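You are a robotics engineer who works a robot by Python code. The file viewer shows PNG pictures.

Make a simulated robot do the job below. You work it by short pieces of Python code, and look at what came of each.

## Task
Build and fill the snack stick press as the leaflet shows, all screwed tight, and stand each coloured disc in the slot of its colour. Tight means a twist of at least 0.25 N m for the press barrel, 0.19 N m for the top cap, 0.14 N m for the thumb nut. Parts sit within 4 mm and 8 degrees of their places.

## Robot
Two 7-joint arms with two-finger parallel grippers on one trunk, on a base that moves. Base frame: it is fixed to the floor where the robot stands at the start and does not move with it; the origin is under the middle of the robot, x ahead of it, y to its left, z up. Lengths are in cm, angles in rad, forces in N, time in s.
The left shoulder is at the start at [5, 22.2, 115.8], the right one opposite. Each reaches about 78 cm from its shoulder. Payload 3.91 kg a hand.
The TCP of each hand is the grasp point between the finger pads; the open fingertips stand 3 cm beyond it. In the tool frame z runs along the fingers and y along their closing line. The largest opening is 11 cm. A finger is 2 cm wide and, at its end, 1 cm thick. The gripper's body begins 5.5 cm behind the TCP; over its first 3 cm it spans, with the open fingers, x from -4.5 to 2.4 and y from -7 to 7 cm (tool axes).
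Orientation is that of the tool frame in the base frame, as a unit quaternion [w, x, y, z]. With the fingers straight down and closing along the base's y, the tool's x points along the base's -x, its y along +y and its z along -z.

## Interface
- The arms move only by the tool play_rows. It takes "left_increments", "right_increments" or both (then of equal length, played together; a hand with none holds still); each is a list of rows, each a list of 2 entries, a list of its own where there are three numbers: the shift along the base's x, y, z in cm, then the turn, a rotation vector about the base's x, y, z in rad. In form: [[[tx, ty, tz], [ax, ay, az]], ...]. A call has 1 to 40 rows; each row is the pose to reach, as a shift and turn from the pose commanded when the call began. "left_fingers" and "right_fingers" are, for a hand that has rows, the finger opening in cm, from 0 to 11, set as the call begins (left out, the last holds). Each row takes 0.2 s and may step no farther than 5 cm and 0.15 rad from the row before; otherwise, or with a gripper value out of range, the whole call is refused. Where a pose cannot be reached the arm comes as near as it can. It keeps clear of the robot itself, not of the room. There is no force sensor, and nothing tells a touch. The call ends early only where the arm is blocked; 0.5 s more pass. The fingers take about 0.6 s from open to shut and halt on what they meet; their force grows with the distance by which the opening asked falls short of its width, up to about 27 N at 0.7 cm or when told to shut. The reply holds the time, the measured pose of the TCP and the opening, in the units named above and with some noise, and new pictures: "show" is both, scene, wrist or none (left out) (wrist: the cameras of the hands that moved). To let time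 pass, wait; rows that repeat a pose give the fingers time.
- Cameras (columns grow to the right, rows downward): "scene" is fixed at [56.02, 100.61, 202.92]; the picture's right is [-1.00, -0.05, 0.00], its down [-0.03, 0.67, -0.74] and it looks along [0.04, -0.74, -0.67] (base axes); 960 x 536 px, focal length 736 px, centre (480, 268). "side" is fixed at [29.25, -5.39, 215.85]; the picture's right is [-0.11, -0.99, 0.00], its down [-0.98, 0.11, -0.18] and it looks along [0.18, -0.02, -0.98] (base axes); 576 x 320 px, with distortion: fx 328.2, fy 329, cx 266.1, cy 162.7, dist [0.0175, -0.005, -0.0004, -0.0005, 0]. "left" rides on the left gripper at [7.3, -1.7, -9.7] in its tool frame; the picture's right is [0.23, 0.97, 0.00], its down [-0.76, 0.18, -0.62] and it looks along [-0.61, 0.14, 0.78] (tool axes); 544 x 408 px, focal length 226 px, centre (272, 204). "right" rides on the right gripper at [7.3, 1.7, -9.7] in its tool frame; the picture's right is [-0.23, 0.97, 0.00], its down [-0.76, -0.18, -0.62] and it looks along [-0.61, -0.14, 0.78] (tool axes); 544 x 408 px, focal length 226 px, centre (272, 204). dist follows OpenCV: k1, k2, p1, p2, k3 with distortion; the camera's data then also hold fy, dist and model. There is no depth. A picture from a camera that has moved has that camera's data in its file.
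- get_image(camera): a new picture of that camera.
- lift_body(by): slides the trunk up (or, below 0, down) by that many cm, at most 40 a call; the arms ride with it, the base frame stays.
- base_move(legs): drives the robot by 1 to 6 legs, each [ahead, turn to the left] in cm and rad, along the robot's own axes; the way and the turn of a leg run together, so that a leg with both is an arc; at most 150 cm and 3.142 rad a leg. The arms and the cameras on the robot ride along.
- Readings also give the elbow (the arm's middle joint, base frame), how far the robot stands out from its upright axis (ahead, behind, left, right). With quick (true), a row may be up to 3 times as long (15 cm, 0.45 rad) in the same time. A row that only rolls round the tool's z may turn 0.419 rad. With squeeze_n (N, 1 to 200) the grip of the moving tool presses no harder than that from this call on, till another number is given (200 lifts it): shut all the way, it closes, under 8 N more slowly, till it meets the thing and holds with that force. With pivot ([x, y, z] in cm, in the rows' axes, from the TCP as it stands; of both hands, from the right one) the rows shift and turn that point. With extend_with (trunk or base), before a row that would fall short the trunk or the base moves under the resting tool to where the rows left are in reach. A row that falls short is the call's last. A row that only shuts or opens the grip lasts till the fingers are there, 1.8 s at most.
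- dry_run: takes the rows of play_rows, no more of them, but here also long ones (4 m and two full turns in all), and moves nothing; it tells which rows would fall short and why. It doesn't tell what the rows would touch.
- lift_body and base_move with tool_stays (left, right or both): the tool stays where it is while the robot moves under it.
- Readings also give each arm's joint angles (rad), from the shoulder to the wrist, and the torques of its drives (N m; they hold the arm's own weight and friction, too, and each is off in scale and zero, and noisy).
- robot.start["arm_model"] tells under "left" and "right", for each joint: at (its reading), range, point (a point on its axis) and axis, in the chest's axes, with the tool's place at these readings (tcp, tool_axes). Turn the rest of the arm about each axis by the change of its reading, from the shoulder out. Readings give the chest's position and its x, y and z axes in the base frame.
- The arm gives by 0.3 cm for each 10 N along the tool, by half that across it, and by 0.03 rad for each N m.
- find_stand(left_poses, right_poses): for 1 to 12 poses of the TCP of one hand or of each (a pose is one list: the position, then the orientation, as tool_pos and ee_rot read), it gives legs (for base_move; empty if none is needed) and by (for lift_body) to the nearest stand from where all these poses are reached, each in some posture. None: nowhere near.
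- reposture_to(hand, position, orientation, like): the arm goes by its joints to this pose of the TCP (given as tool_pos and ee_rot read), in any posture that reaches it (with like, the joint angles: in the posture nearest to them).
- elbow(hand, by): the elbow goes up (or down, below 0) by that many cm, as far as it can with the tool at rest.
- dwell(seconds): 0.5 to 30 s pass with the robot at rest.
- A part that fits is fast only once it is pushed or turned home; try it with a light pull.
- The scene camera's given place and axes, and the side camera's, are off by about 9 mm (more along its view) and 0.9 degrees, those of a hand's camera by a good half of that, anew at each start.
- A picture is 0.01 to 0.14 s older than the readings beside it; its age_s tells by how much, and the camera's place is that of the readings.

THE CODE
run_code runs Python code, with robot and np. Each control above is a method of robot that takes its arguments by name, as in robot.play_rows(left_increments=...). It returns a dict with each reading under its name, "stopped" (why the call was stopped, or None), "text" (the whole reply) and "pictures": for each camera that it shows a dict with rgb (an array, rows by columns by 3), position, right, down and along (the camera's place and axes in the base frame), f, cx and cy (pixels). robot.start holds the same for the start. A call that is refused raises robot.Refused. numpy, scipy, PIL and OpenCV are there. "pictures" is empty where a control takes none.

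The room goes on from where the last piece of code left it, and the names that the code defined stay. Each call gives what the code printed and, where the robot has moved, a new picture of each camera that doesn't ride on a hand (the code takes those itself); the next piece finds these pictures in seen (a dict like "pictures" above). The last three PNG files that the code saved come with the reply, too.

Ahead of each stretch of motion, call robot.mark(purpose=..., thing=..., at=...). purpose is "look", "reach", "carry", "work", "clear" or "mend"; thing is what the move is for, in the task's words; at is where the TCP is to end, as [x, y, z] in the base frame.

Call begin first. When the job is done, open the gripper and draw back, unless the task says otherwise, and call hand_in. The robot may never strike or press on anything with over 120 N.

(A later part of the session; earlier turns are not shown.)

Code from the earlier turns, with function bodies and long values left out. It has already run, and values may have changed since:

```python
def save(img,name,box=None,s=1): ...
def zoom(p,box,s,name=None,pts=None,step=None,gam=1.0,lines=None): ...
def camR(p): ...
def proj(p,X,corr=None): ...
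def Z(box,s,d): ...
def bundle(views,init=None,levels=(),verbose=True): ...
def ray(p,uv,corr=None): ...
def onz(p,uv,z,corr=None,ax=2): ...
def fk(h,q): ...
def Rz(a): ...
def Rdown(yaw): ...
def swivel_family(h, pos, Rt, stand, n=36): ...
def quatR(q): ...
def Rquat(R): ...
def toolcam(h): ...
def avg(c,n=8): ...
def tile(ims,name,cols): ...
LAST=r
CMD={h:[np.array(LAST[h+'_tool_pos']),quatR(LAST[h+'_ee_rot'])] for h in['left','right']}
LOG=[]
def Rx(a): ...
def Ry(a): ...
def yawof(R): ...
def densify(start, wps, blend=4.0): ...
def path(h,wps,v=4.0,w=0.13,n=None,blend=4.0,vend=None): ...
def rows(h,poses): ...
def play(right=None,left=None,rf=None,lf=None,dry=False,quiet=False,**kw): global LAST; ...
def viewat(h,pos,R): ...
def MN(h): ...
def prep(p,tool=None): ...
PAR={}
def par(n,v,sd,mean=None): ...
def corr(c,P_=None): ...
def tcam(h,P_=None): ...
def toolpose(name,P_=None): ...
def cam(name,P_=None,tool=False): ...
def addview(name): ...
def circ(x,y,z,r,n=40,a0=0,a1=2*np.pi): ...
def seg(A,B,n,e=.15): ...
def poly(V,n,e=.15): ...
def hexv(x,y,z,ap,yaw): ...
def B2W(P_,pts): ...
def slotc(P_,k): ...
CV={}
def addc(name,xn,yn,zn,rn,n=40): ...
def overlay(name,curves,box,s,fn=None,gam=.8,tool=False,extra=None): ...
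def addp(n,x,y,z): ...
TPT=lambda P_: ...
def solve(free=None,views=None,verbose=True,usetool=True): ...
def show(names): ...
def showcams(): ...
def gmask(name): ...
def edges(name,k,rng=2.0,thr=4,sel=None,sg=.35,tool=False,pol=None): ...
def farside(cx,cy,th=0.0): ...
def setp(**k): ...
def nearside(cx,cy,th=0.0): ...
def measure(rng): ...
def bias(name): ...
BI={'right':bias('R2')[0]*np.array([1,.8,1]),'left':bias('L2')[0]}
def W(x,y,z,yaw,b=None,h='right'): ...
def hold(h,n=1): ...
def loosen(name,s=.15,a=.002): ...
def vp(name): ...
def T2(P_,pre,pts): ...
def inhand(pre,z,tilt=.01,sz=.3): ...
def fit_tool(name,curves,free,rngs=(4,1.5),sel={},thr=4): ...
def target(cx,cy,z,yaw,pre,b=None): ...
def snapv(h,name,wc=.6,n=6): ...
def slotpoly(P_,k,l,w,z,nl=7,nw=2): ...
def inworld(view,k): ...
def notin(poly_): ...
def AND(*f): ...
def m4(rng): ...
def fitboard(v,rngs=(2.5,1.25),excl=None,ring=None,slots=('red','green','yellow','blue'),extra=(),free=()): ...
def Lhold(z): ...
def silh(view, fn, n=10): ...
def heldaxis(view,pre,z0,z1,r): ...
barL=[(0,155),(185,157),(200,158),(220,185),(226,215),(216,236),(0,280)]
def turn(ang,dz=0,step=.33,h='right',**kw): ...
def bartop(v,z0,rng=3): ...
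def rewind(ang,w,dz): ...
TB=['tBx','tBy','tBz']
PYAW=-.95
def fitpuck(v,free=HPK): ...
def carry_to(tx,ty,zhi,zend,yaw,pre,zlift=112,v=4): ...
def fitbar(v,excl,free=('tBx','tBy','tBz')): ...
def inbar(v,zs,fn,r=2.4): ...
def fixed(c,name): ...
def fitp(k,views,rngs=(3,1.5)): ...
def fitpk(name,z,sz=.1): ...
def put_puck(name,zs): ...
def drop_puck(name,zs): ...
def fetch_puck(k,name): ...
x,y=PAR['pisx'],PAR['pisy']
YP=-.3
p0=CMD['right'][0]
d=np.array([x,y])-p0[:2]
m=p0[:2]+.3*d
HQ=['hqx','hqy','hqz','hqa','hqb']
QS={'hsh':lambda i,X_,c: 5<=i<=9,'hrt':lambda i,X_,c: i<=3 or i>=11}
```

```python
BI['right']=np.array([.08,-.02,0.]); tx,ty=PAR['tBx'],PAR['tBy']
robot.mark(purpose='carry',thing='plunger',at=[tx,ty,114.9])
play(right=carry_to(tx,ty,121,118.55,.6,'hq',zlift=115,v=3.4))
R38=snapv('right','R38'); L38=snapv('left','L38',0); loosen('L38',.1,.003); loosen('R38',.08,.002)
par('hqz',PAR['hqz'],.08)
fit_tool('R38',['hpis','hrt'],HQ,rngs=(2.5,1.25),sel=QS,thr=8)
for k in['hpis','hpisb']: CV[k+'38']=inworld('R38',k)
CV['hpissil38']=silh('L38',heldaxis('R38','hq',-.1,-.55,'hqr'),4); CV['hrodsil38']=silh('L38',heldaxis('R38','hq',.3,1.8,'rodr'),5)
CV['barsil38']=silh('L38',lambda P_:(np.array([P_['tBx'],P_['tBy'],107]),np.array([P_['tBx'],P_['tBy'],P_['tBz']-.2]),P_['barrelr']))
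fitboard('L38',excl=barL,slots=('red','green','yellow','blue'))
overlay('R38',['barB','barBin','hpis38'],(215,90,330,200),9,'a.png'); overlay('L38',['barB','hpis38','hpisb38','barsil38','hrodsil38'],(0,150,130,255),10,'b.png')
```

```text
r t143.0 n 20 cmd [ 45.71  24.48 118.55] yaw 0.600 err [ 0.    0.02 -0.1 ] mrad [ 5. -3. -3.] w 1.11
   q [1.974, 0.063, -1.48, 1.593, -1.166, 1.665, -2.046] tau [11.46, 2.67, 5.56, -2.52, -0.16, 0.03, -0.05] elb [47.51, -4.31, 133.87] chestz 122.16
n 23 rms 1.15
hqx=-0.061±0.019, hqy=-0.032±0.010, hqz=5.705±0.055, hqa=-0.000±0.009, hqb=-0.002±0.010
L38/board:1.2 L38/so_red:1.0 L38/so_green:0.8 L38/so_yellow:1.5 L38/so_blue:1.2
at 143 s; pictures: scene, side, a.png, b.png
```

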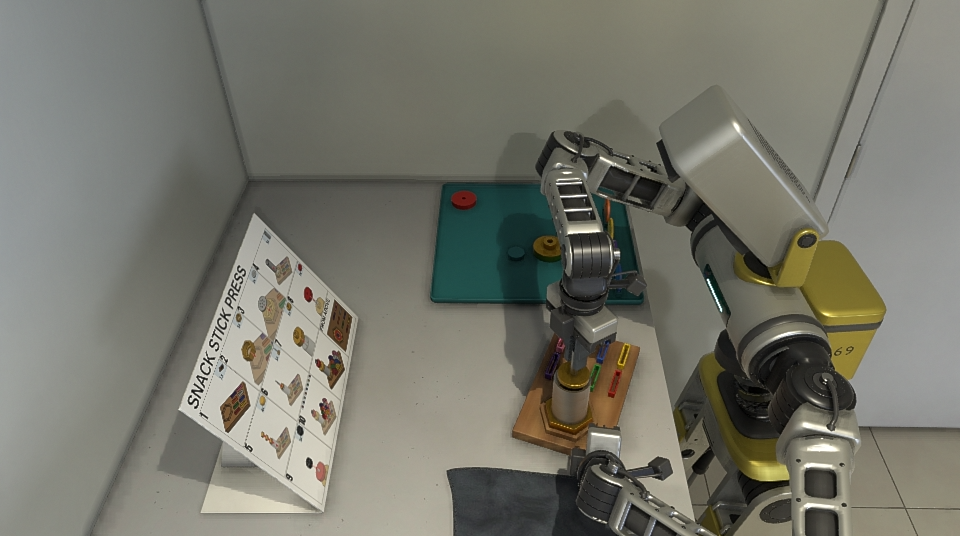

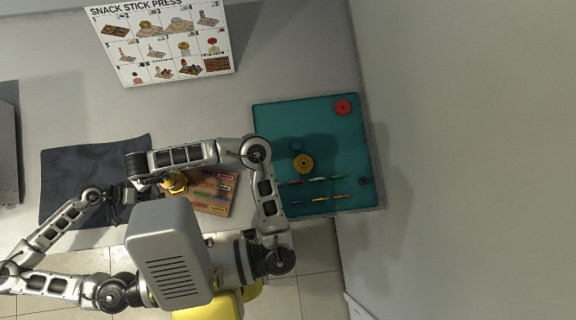

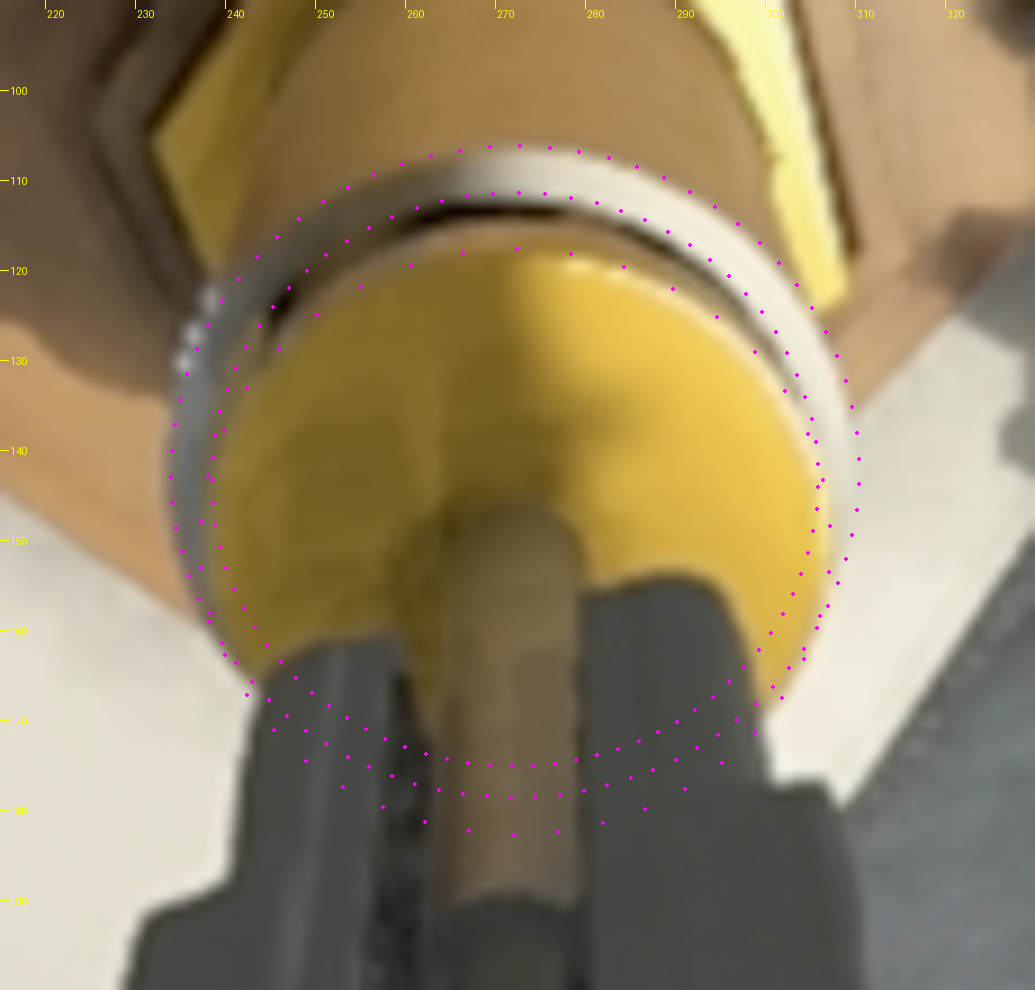

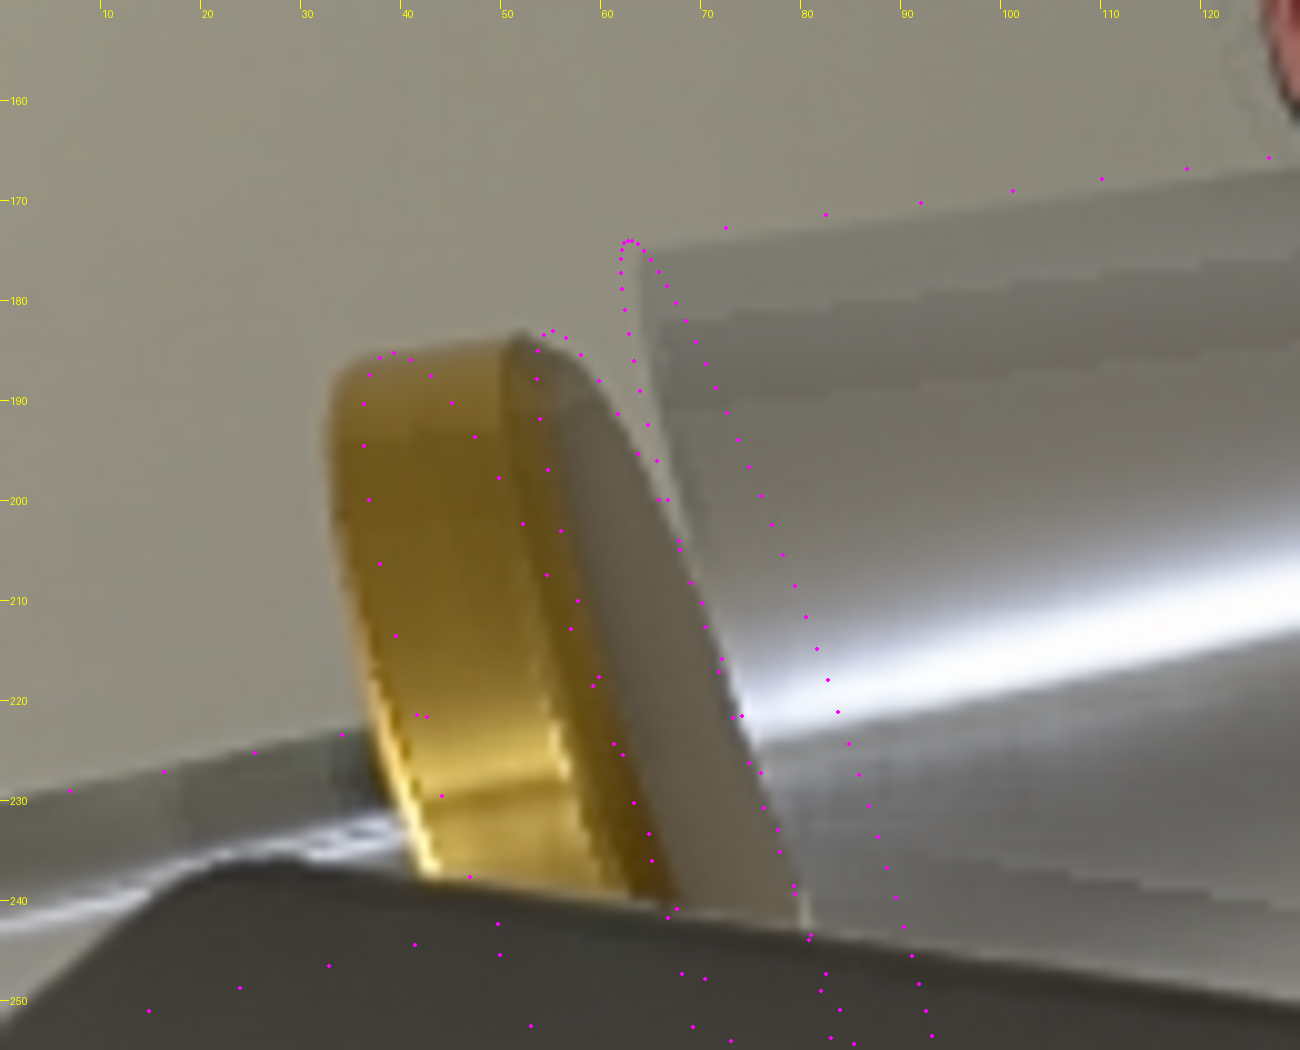

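```python
CV['barsil38']=silh('L38',lambda P_:(np.array([P_['tBx'],P_['tBy'],104.3]),np.array([P_['tBx'],P_['tBy'],P_['tBz']-.15]),P_['barrelrs']),16); par('barrelrs',2.92,.04)
CV['hpissil38']=silh('L38',heldaxis('R38','hq',0,-.5,'hqr'),5)
CV['hrt38']=inworld('R38','hrt')
par('hqx',-.04,.1); par('hqy',.01,.02); par('hqz',5.62,.08); par('hqa',0,.003); par('hqb',0,.006)
for k in TB: par(k,PAR[k],.08 if k!='tBz' else .03)
piR=[(236,150),(240,128),(255,116),(272,113),(292,118),(305,132),(309,155),(300,185),(245,185)]
for rg in(2,1.25):
    edges('R38','barB',rng=rg,sel=notin(piR),thr=5); edges('R38','barBin',rng=1.25,sel=notin(piR),thr=8); edges('R38','hpis38',rng=1.25,thr=6)
    for k in['red','green','orange']: edges('R38','so_'+k,rng=1.75,thr=6); edges('R38','si_'+k,rng=1.25,thr=6)
    edges('L38','barsil38',rng=rg,thr=4); edges('L38','hpissil38',rng=rg,thr=4); edges('L38','hrodsil38',rng=rg,thr=4)
    edges('L38','hpis38',rng=rg+1,sel=AND(nearside('tBx','tBy',.5),lambda i,X_,c: 192<proj(c,X_)[1]<221),thr=6,sg=1)
    edges('L38','hpisb38',rng=rg,sel=AND(farside('tBx','tBy',.2),lambda i,X_,c: proj(c,X_)[1]<200),thr=4,sg=.6)
    edges('L38','barB',rng=rg,sel=AND(nearside('tBx','tBy',.3),lambda i,X_,c: 180<proj(c,X_)[1]<232),thr=6)
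    solve(free=vp('R38')+vp('L38')+HQ+TB+['barrelrs','hqt'],views=['R38','L38'])
show(HQ+TB+['barrelrs','hqt']); t,Rt=toolpose('R38'); pb=t+Rt@T2(PAR,'hq',[0,0,-PAR['hqt']]); print('piston bottom',pb,'offset',pb-[PAR[k] for k in TB],bias('R38'))
overlay('R38',['barB','barBin','hpis38','hpisb38'],(225,95,320,175),11,'a.png'); overlay('L38',['barB','hpis38','hpisb38','barsil38','hrodsil38','hpissil38'],(0,150,130,255),10,'b.png')
```

```text
R38/barB:1.4 R38/barBin:0.6 R38/hpis38:1.5 R38/so_green:0.2 R38/si_green:0.3 R38/so_orange:1.1 R38/si_orange:1.0 L38/board:1.4 L38/so_red:1.0 L38/so_green:0.8 L38/so_yellow:1.4 L38/so_blue:1.2 L38/barsil38:0.5 L38/hpissil38:0.3 L38/hpis38:0.4 L38/hpisb38:0.8 L38/barB:3.5
R38/barB:1.0 R38/barBin:0.6 R38/hpis38:1.2 R38/so_green:0.2 R38/si_green:0.3 R38/so_orange:1.1 R38/si_orange:1.0 L38/board:1.4 L38/so_red:1.0 L38/so_green:0.8 L38/so_yellow:1.5 L38/so_blue:1.2 L38/barsil38:0.5 L38/hpissil38:0.4 L38/hpis38:0.5 L38/hpisb38:0.5 L38/barB:1.7
hqx=-0.023±0.012, hqy=-0.009±0.009, hqz=5.624±0.032, hqa=-0.001±0.003, hqb=0.003±0.006, tBx=45.856±0.021, tBy=24.437±0.021, tBz=111.688±0.022, barrelrs=2.955±0.008, hqt=0.750±0.024
piston bottom [ 45.8   24.49 112.18] offset [-0.05  0.05  0.49] (array([ 0.07, -0.  ,  0.  ]), array([ 0., -0., -0.]))
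at 143 s; pictures: a.png, b.png
```

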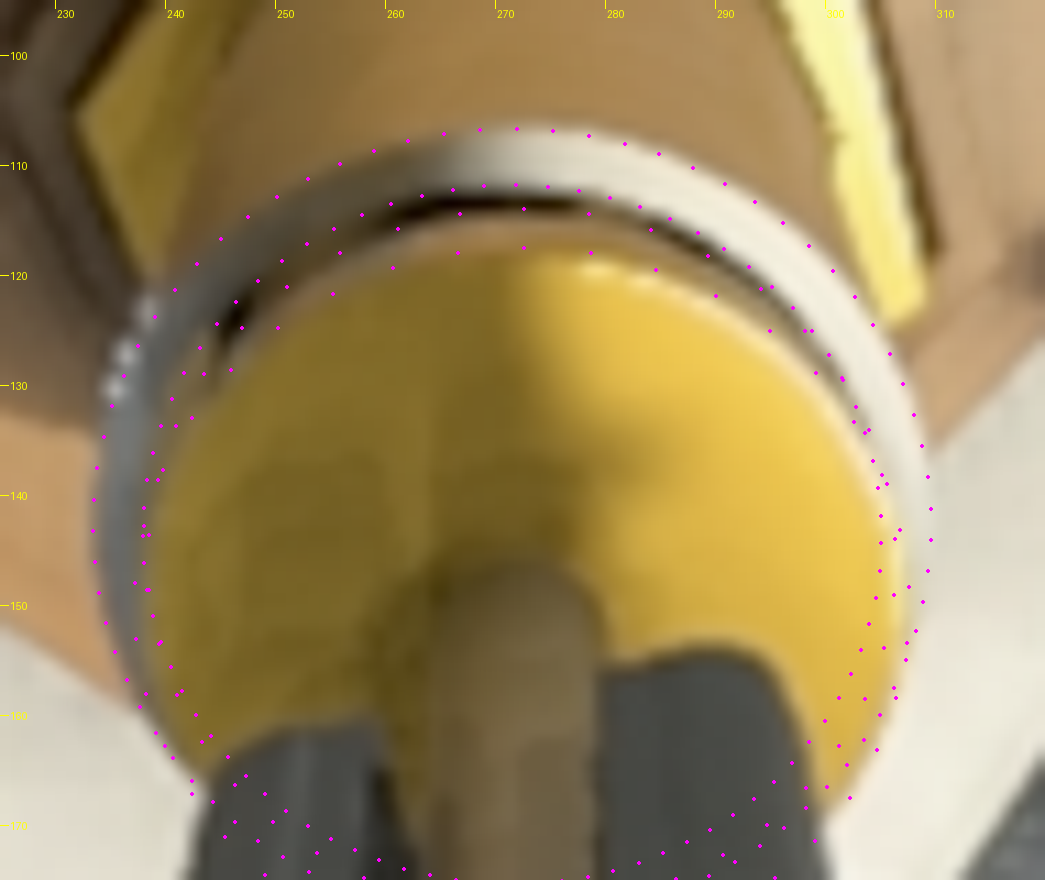

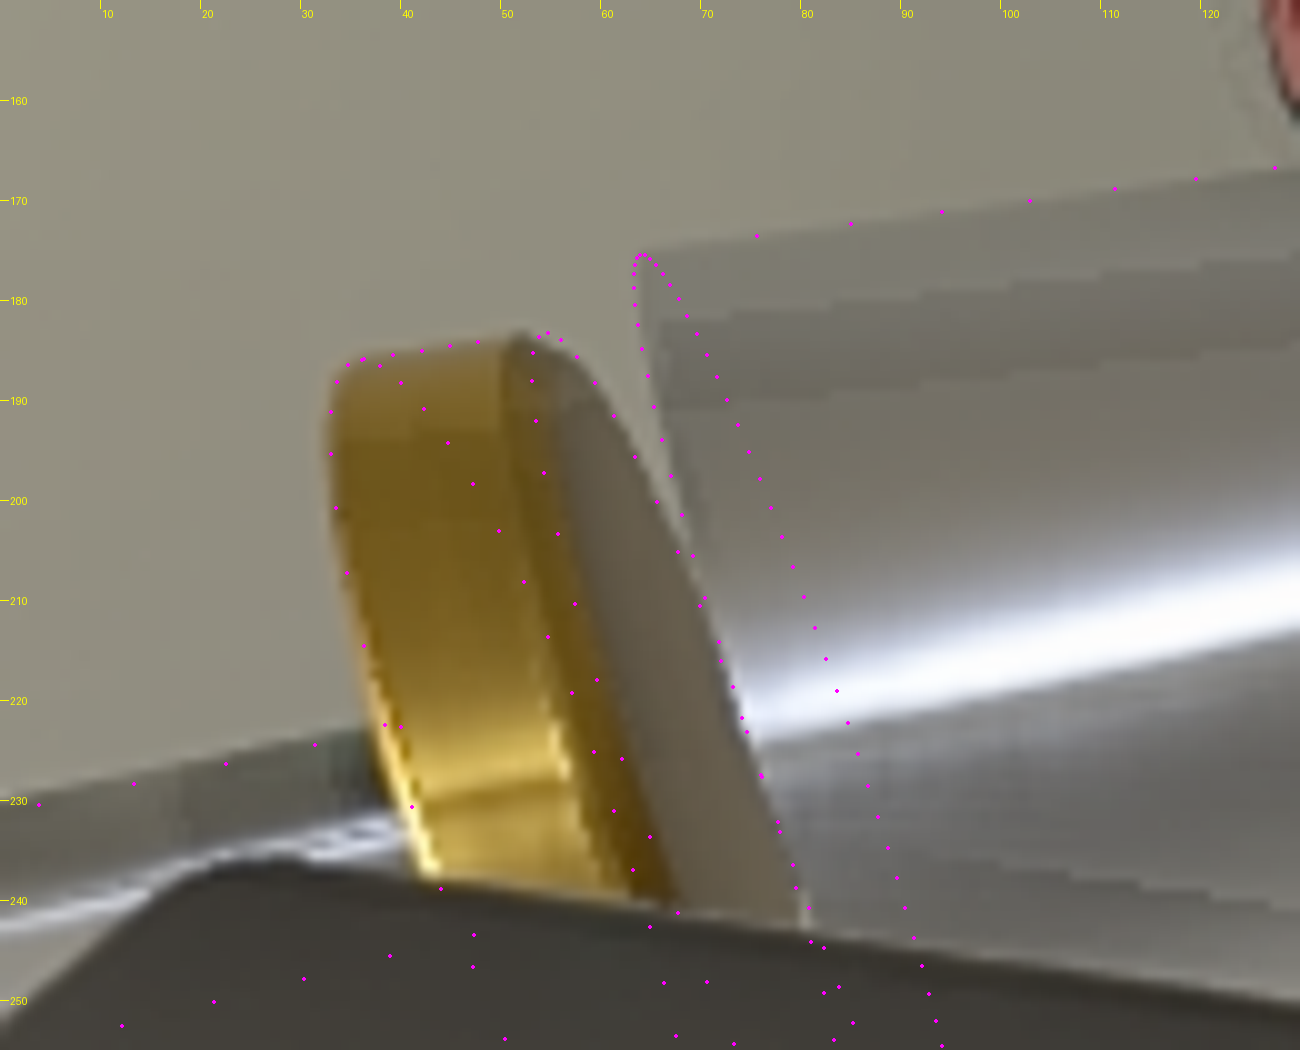

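```python
p0,Rg=CMD['right']; p0=p0.copy()+[.03,-.03,0]
r=play(right=[(p0+[0,0,-z],Rg) for z in(.3,.6,.95)])
if LOG[-1][3][2]<.18:
    r=play(right=path('right',[(p0+[0,0,-3.8],Rg)],v=1.0))
```

```text
r t143.9 n 3 cmd [ 45.74  24.45 117.6 ] yaw 0.600 err [-0.06  0.04  0.01] mrad [ 3. -1. -5.] w 1.11
   q [1.958, 0.065, -1.494, 1.611, -1.182, 1.649, -2.037] tau [11.59, 2.66, 5.67, -1.93, -0.15, -0.08, 0.04] elb [47.6, -4.2, 133.41] chestz 122.16
r t145.2 n 5 cmd [ 45.74  24.45 114.75] yaw 0.600 err [ 0.11  0.   -0.05] mrad [ 3. -3. -3.] w 1.11
   q [1.911, 0.072, -1.531, 1.653, -1.229, 1.602, -2.021] tau [11.56, 2.64, 5.66, -1.88, -0.1, -0.08, -0.03] elb [48.07, -4.48, 132.08] chestz 122.16
at 145 s; pictures: scene, side
```

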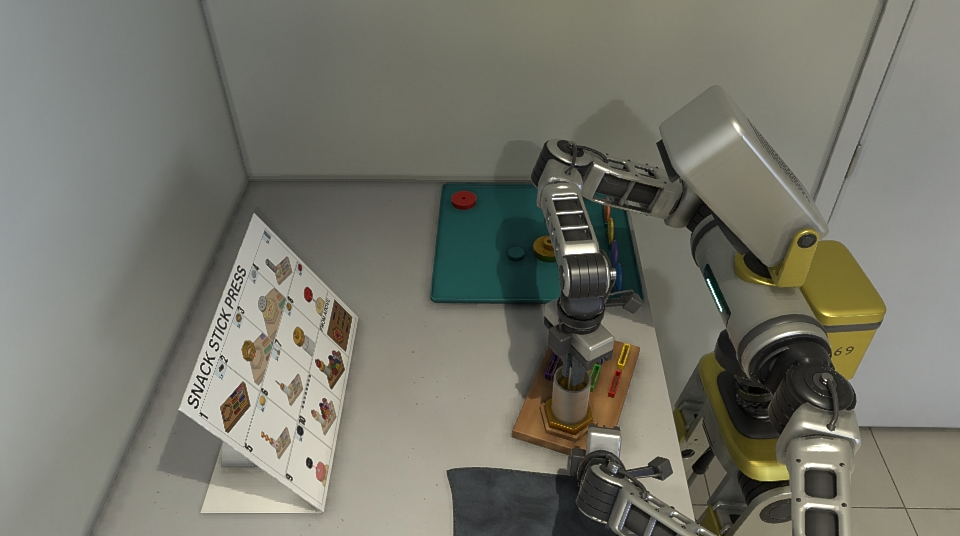

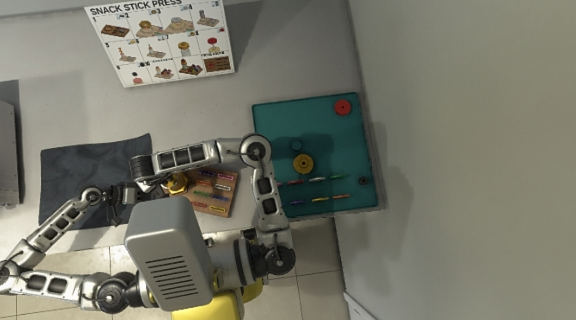

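```python
p0,Rg=CMD['right']; p0=p0.copy()
r=play(right=[(p0+[0,0,-.25],Rg),(p0+[0,0,-.42],Rg)])
```

```text
r t145.7 n 2 cmd [ 45.74  24.45 114.33] yaw 0.600 err [ 0.07 -0.13  0.19] mrad [ 4. -1. -3.] w 1.11
   q [1.906, 0.072, -1.534, 1.655, -1.232, 1.599, -2.021] tau [10.23, 2.19, 4.41, -1.05, -0.37, -0.15, 0.02] elb [48.39, -4.35, 132.25] chestz 122.17
at 146 s; pictures: scene, side
```

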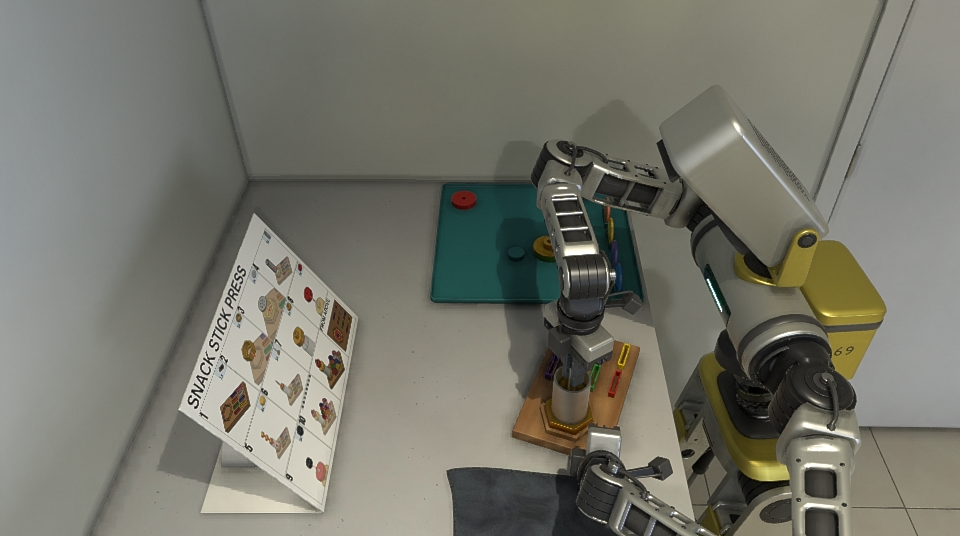

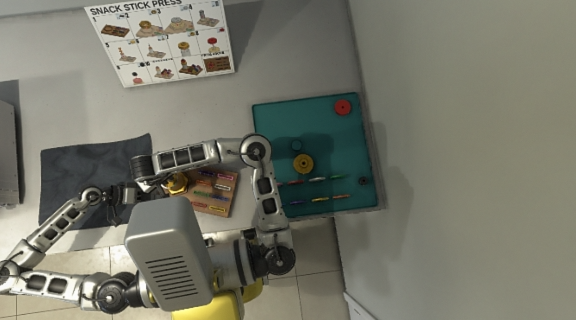

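```python
robot.mark(purpose='clear',thing='plunger',at=[tx,ty,121.5])
play(right=hold('right'),rf=2.3,quiet=True)
R39=snapv('right','R39')
x,y=PAR['capx'],PAR['capy']; BI['right']=np.array([0.0,-.02,0.])
robot.mark(purpose='reach',thing='top cap',at=[x,y,102.9])
p0=CMD['right'][0]; d=np.array([x,y])-p0[:2]; m=p0[:2]+.3*d
play(right=path('right',[(p0+[0,0,8],Rdown(.6),1.5),W(m[0],m[1],121,.4,10),W(x,y,115,0,4),W(x,y,109.5,0)],v=3.8))
R40=snapv('right','R40'); loosen('R40',.08,.002)
for rng in(2.5,1.25):
    edges('R40','cap',rng=rng); edges('R40','boss',rng=rng,sel=farside('capx','capy',-.2)); solve(free=vp('R40'),views=['R40'])
print(bias('R40'))
tile([overlay('R39',['barB'],(200,110,345,260),5),overlay('R40',['cap','capbot','boss','caphole'],(200,80,345,230),5)],'a.png',2)
zoom(avg('left',3),(0,130,150,260),6,'b.png')
```

```text
r t150.6 n 18 cmd [ 48.08 -20.64 109.5 ] yaw -0.000 err [-0.07 -0.06  0.03] mrad [ 2. -2.  0.] w 2.3
   q [1.737, 1.597, -1.497, 2.152, -1.44, 1.772, -2.449] tau [4.82, -1.72, 5.44, -0.91, -0.09, -0.04, -0.06] elb [25.15, -37.11, 122.55] chestz 122.13
R40/cap:0.3 R40/boss:0.6
R40/cap:0.3 R40/boss:0.4
(array([-0.08,  0.04,  0.02]), array([ 0., -0., -0.]))
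at 151 s; pictures: scene, side, a.png, b.png
```

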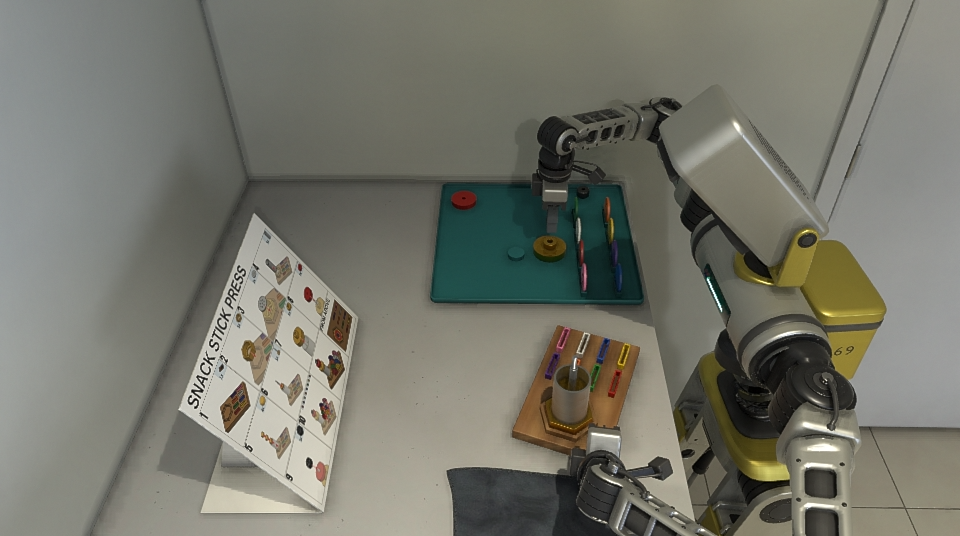

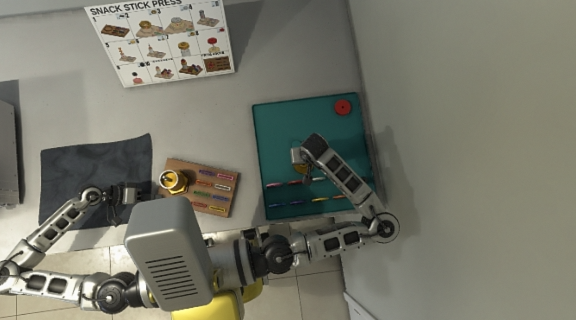

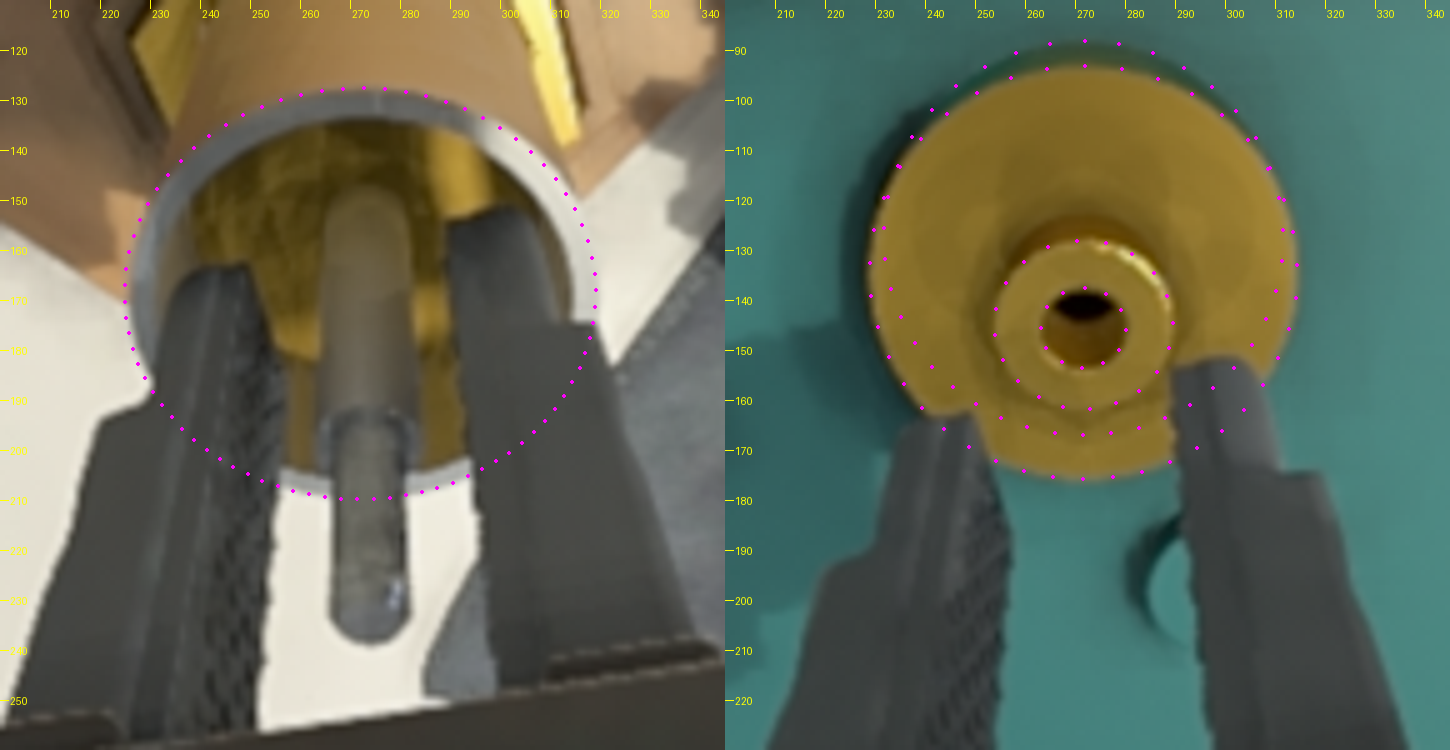

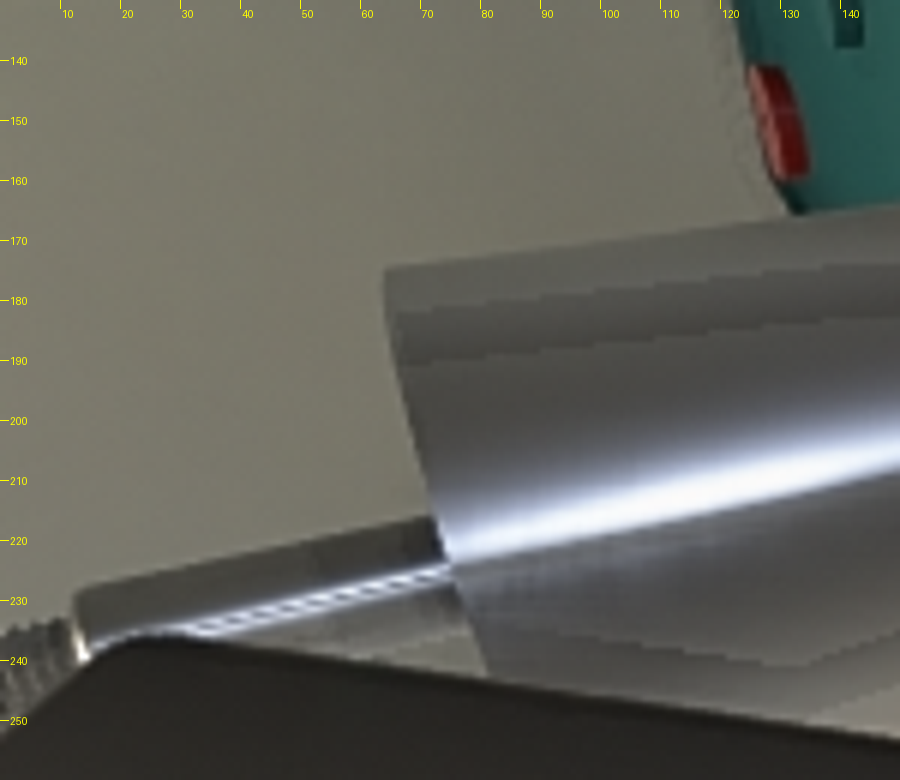

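```python
BI['right']=bias('R40')[0]*.8
play(right=[W(x,y,z,0) for z in(109.2,108.4,107.2,105.7,104.2,103.2,102.9)],rf=8.6)
play(right=hold('right'),rf=0)
R41=snapv('right','R41')
inhand('hc',1.73,tilt=.008,sz=.06)
CV['hcap']=lambda P_: T2(P_,'hc',circ(0,0,0,P_['capr']))
CV['hboss']=lambda P_: T2(P_,'hc',circ(0,0,P_['bossz']-P_['capz'],P_['bossr'],24))
CV['hhole']=lambda P_: T2(P_,'hc',circ(0,0,P_['bossz']-P_['capz'],P_['capholer'],16))
CV['hcapb']=lambda P_: T2(P_,'hc',circ(0,0,-P_['caph'],P_['capr'])); par('caph',1.7,.1)
HC=['hcx','hcy','hcz','hca','hcb']
CS={'hboss':lambda i,X_,c: i<=6 or i>=17,'hcapb':lambda i,X_,c: 14<=i<=24}
fit_tool('R41',['hcap','hboss','hcapb'],HC+['caph'],rngs=(2.5,1.25),sel=CS,thr=5)
overlay('R41',['hcap','hboss','hhole','hcapb'],(195,100,350,240),7,'a.png',tool=True)
```

```text
r t152.3 n 7 cmd [ 48.14 -20.7  102.88] yaw -0.000 err [ 0.13 -0.02  0.03] mrad [ 2. -4.  0.] w 8.63
   q [1.592, 1.62, -1.6, 2.169, -1.574, 1.564, -2.466] tau [4.85, -0.38, 5.19, -0.13, -0.07, -0.04, -0.04] elb [24.18, -37.29, 122.25] chestz 122.13
r t153.4 n 1 cmd [ 48.14 -20.7  102.88] yaw -0.000 err [ 0.2  -0.01 -0.08] mrad [ 2. -4.  0.] w 6.94
   q [1.59, 1.62, -1.599, 2.171, -1.576, 1.562, -2.464] tau [4.66, 0.52, 5.31, 0.34, -0.07, 0.03, -0.01] elb [24.18, -37.29, 122.25] chestz 122.13
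n 60 rms 0.57
hcx=0.119±0.009, hcy=-0.009±0.006, hcz=1.739±0.017, hca=0.001±0.004, hcb=0.005±0.004, caph=1.623±0.036
at 153 s; pictures: scene, side, a.png
```

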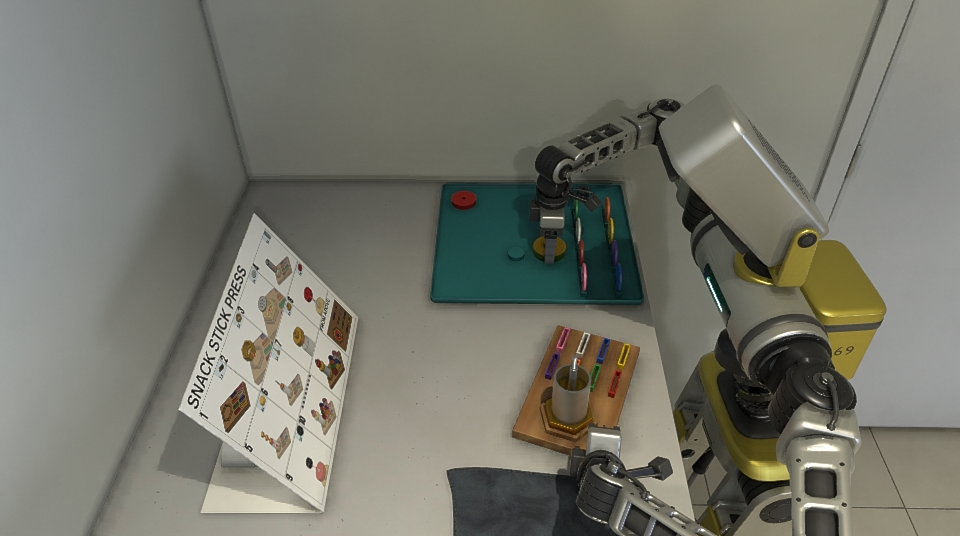

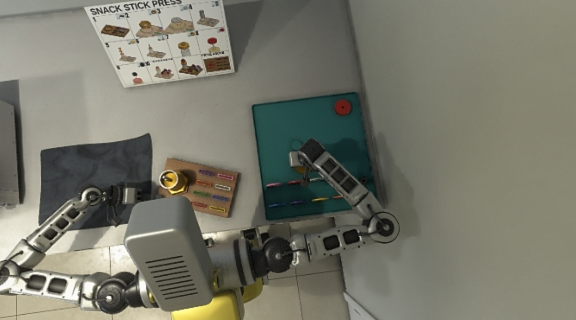

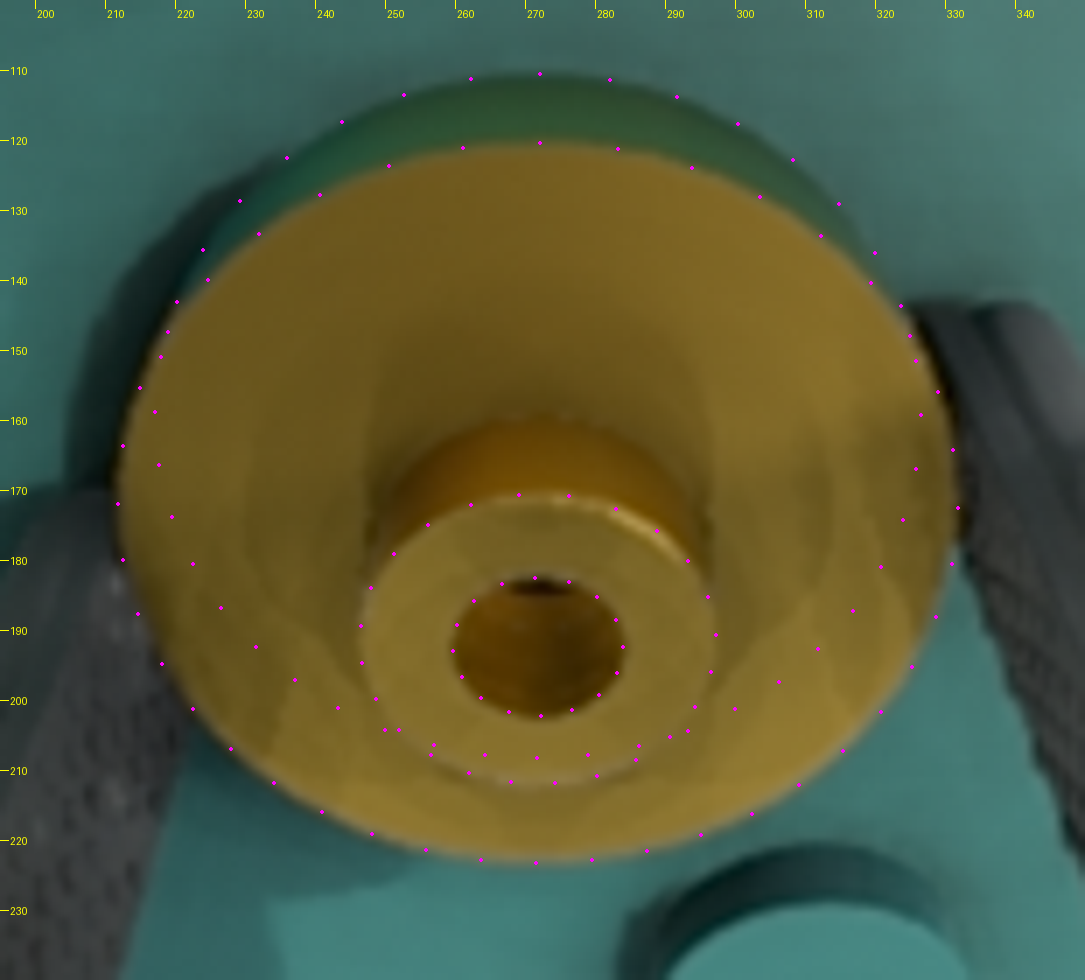

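```python
BI['right']=np.array([.06,-.02,0.]); tx,ty=45.83,24.46; YC=1.35
robot.mark(purpose='carry',thing='top cap',at=[tx,ty,114.3])
play(right=carry_to(tx,ty,123,119.6,YC,'hc',zlift=114,v=3.4))
R42=snapv('right','R42'); loosen('R42',.08,.002)
par('hcz',PAR['hcz'],.04); fit_tool('R42',['hcap','hboss','hcapb'],HC,rngs=(2.5,1.25),sel=CS,thr=5)
cpR=[(205,170),(222,130),(245,112),(272,107),(300,112),(322,130),(337,170),(320,215),(272,230),(222,215)]
for rng in(2,1.25):
    for k in['red','green','orange','purple']: edges('R42','so_'+k,rng=1.75,thr=6); edges('R42','si_'+k,rng=1.25,thr=6)
    edges('R42','board',rng=rng,thr=8,sel=AND(notin(cpR),lambda i,X_,c: 14<=i<28 or i>=42),sg=.6)
    edges('R42','barB',rng=rng,sel=notin(cpR),thr=5); edges('R42','barBin',rng=rng,sel=notin(cpR),thr=5)
    solve(free=vp('R42'),views=['R42'])
t,Rt=toolpose('R42'); print(bias('R42'),'cap',t+Rt@T2(PAR,'hc',[0,0,-1.65])); show(TB)
overlay('R42',['barB','barBin'],(195,60,350,240),6,'a.png',extra=circ(tx,ty,116.9,.4,12)[:,0],gam=.7)
```

```text
r t158.0 n 20 cmd [ 45.79  24.6  119.6 ] yaw 1.350 err [ 0.1  -0.03 -0.06] mrad [-1.  2.  3.] w 6.94
   q [1.96, 0.051, -1.442, 1.564, -1.176, 1.714, -2.803] tau [11.4, 1.99, 5.7, -1.94, -0.09, -0.04, 0.04] elb [47.31, -3.57, 133.81] chestz 122.26
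n 59 rms 0.96
hcx=0.091±0.007, hcy=-0.004±0.006, hcz=1.771±0.014, hca=-0.005±0.004, hcb=0.004±0.003
R42/so_red:3.1 R42/si_red:0.7 R42/so_green:3.3 R42/si_green:0.9 R42/so_orange:1.6 R42/si_orange:1.8 R42/so_purple:2.5 R42/si_purple:1.4 R42/board:0.5 R42/barB:0.4 R42/barBin:0.5
R42/so_red:2.4 R42/si_red:0.5 R42/so_green:2.5 R42/si_green:0.7 R42/so_orange:2.1 R42/si_orange:2.1 R42/so_purple:0.6 R42/si_purple:1.4 R42/board:0.5 R42/barB:0.4 R42/barBin:0.4
(array([ 0.11, -0.04,  0.05]), array([-0.,  0.,  0.])) cap [ 45.87  24.46 116.23]
tBx=45.856±0.021, tBy=24.437±0.021, tBz=111.688±0.022
at 158 s; pictures: scene, side, a.png
```

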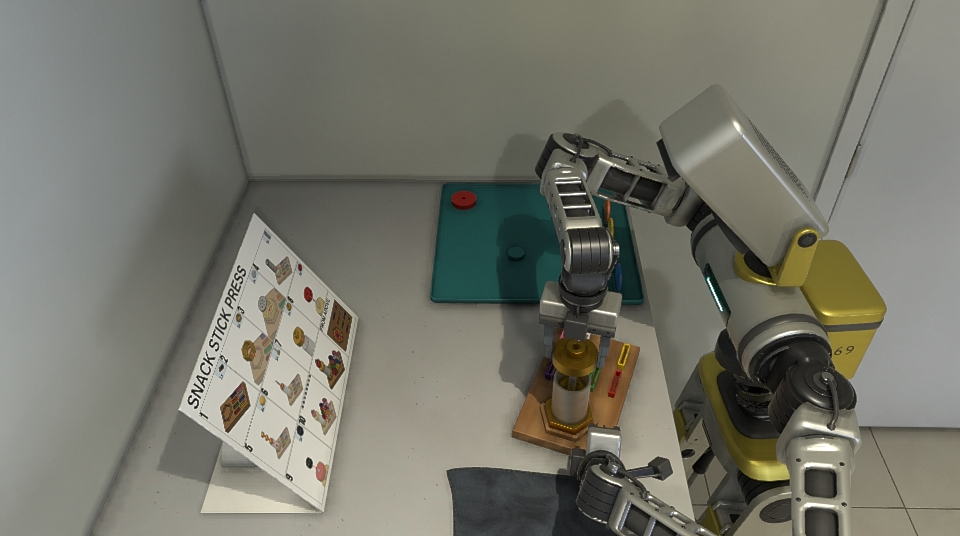

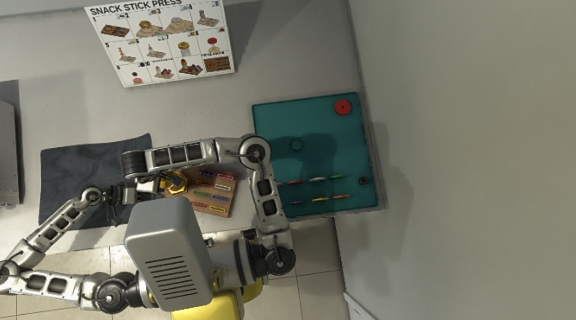

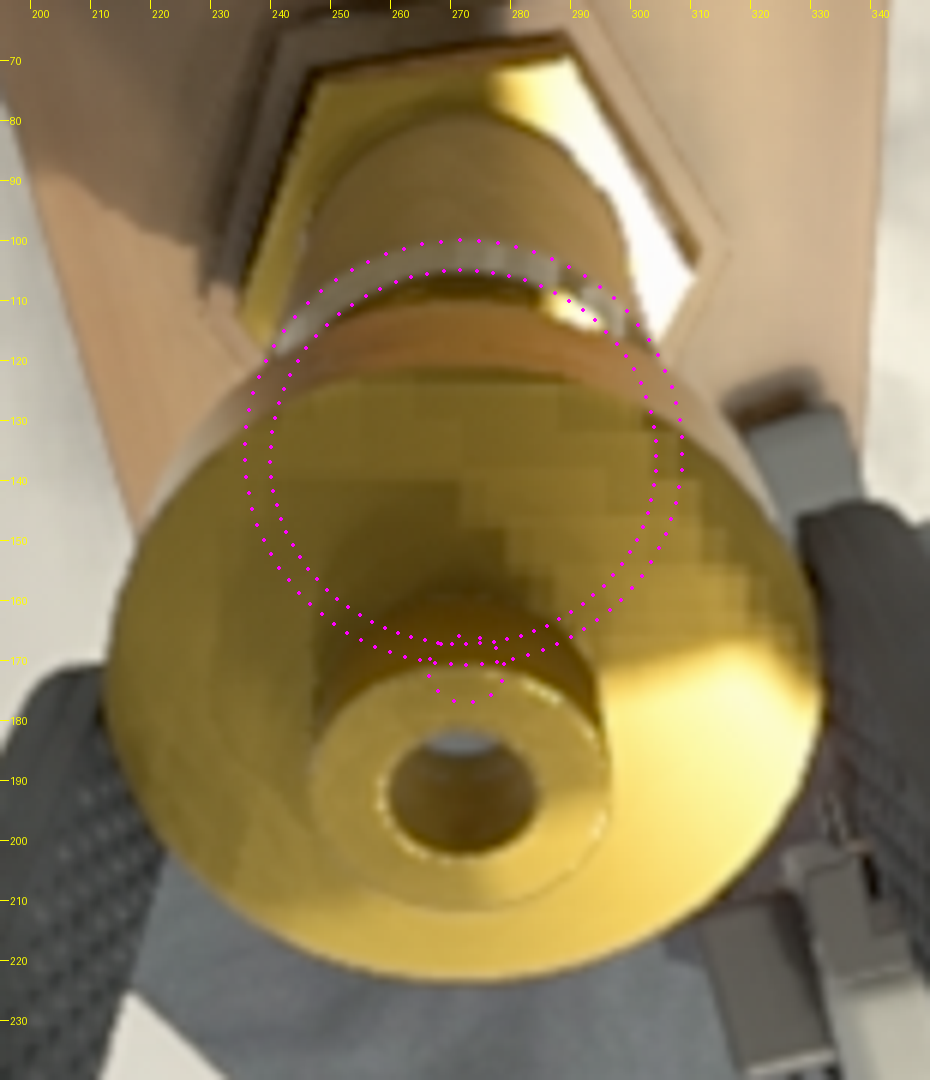

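```python
p0,Rg=CMD['right']; p0=p0.copy()+[-.02,-.02,0]
robot.mark(purpose='work',thing='top cap',at=[tx,ty,114.3])
r=play(right=path('right',[(p0+[0,0,-3.7],Rg)],v=1.0))
R43=snapv('right','R43',0); L43=snapv('left','L43',0); loosen('L43',.1,.003); loosen('R43',.1,.002)
fit_tool('R43',['hcap','hboss','hcapb'],HC,rngs=(1.5,),sel=CS,thr=5)
fitboard('L43',excl=barL,slots=('red','green','yellow','blue'))
for k in['hcap','hcapb']: CV[k+'43']=inworld('R43',k)
tile([overlay('R43',['barB'],(195,80,350,240),5,gam=.7),overlay('L43',['barB','hcapb43'],(0,140,130,255),7)],'a.png',2)
```

```text
r t159.5 n 6 cmd [ 45.77  24.58 115.9 ] yaw 1.350 err [0.12 0.06 0.  ] mrad [-1.  2.  3.] w 6.94
   q [1.899, 0.061, -1.487, 1.627, -1.234, 1.653, -2.779] tau [11.58, 2.72, 5.74, -1.47, -0.16, -0.09, 0.06] elb [48.32, -4.05, 132.07] chestz 122.26
n 55 rms 0.84
hcx=0.093±0.007, hcy=0.002±0.006, hcz=1.752±0.014, hca=-0.002±0.004, hcb=0.006±0.003
L43/board:1.2 L43/so_red:1.1 L43/so_green:1.1 L43/so_yellow:1.2 L43/so_blue:1.1
at 159 s; pictures: scene, side, a.png
```

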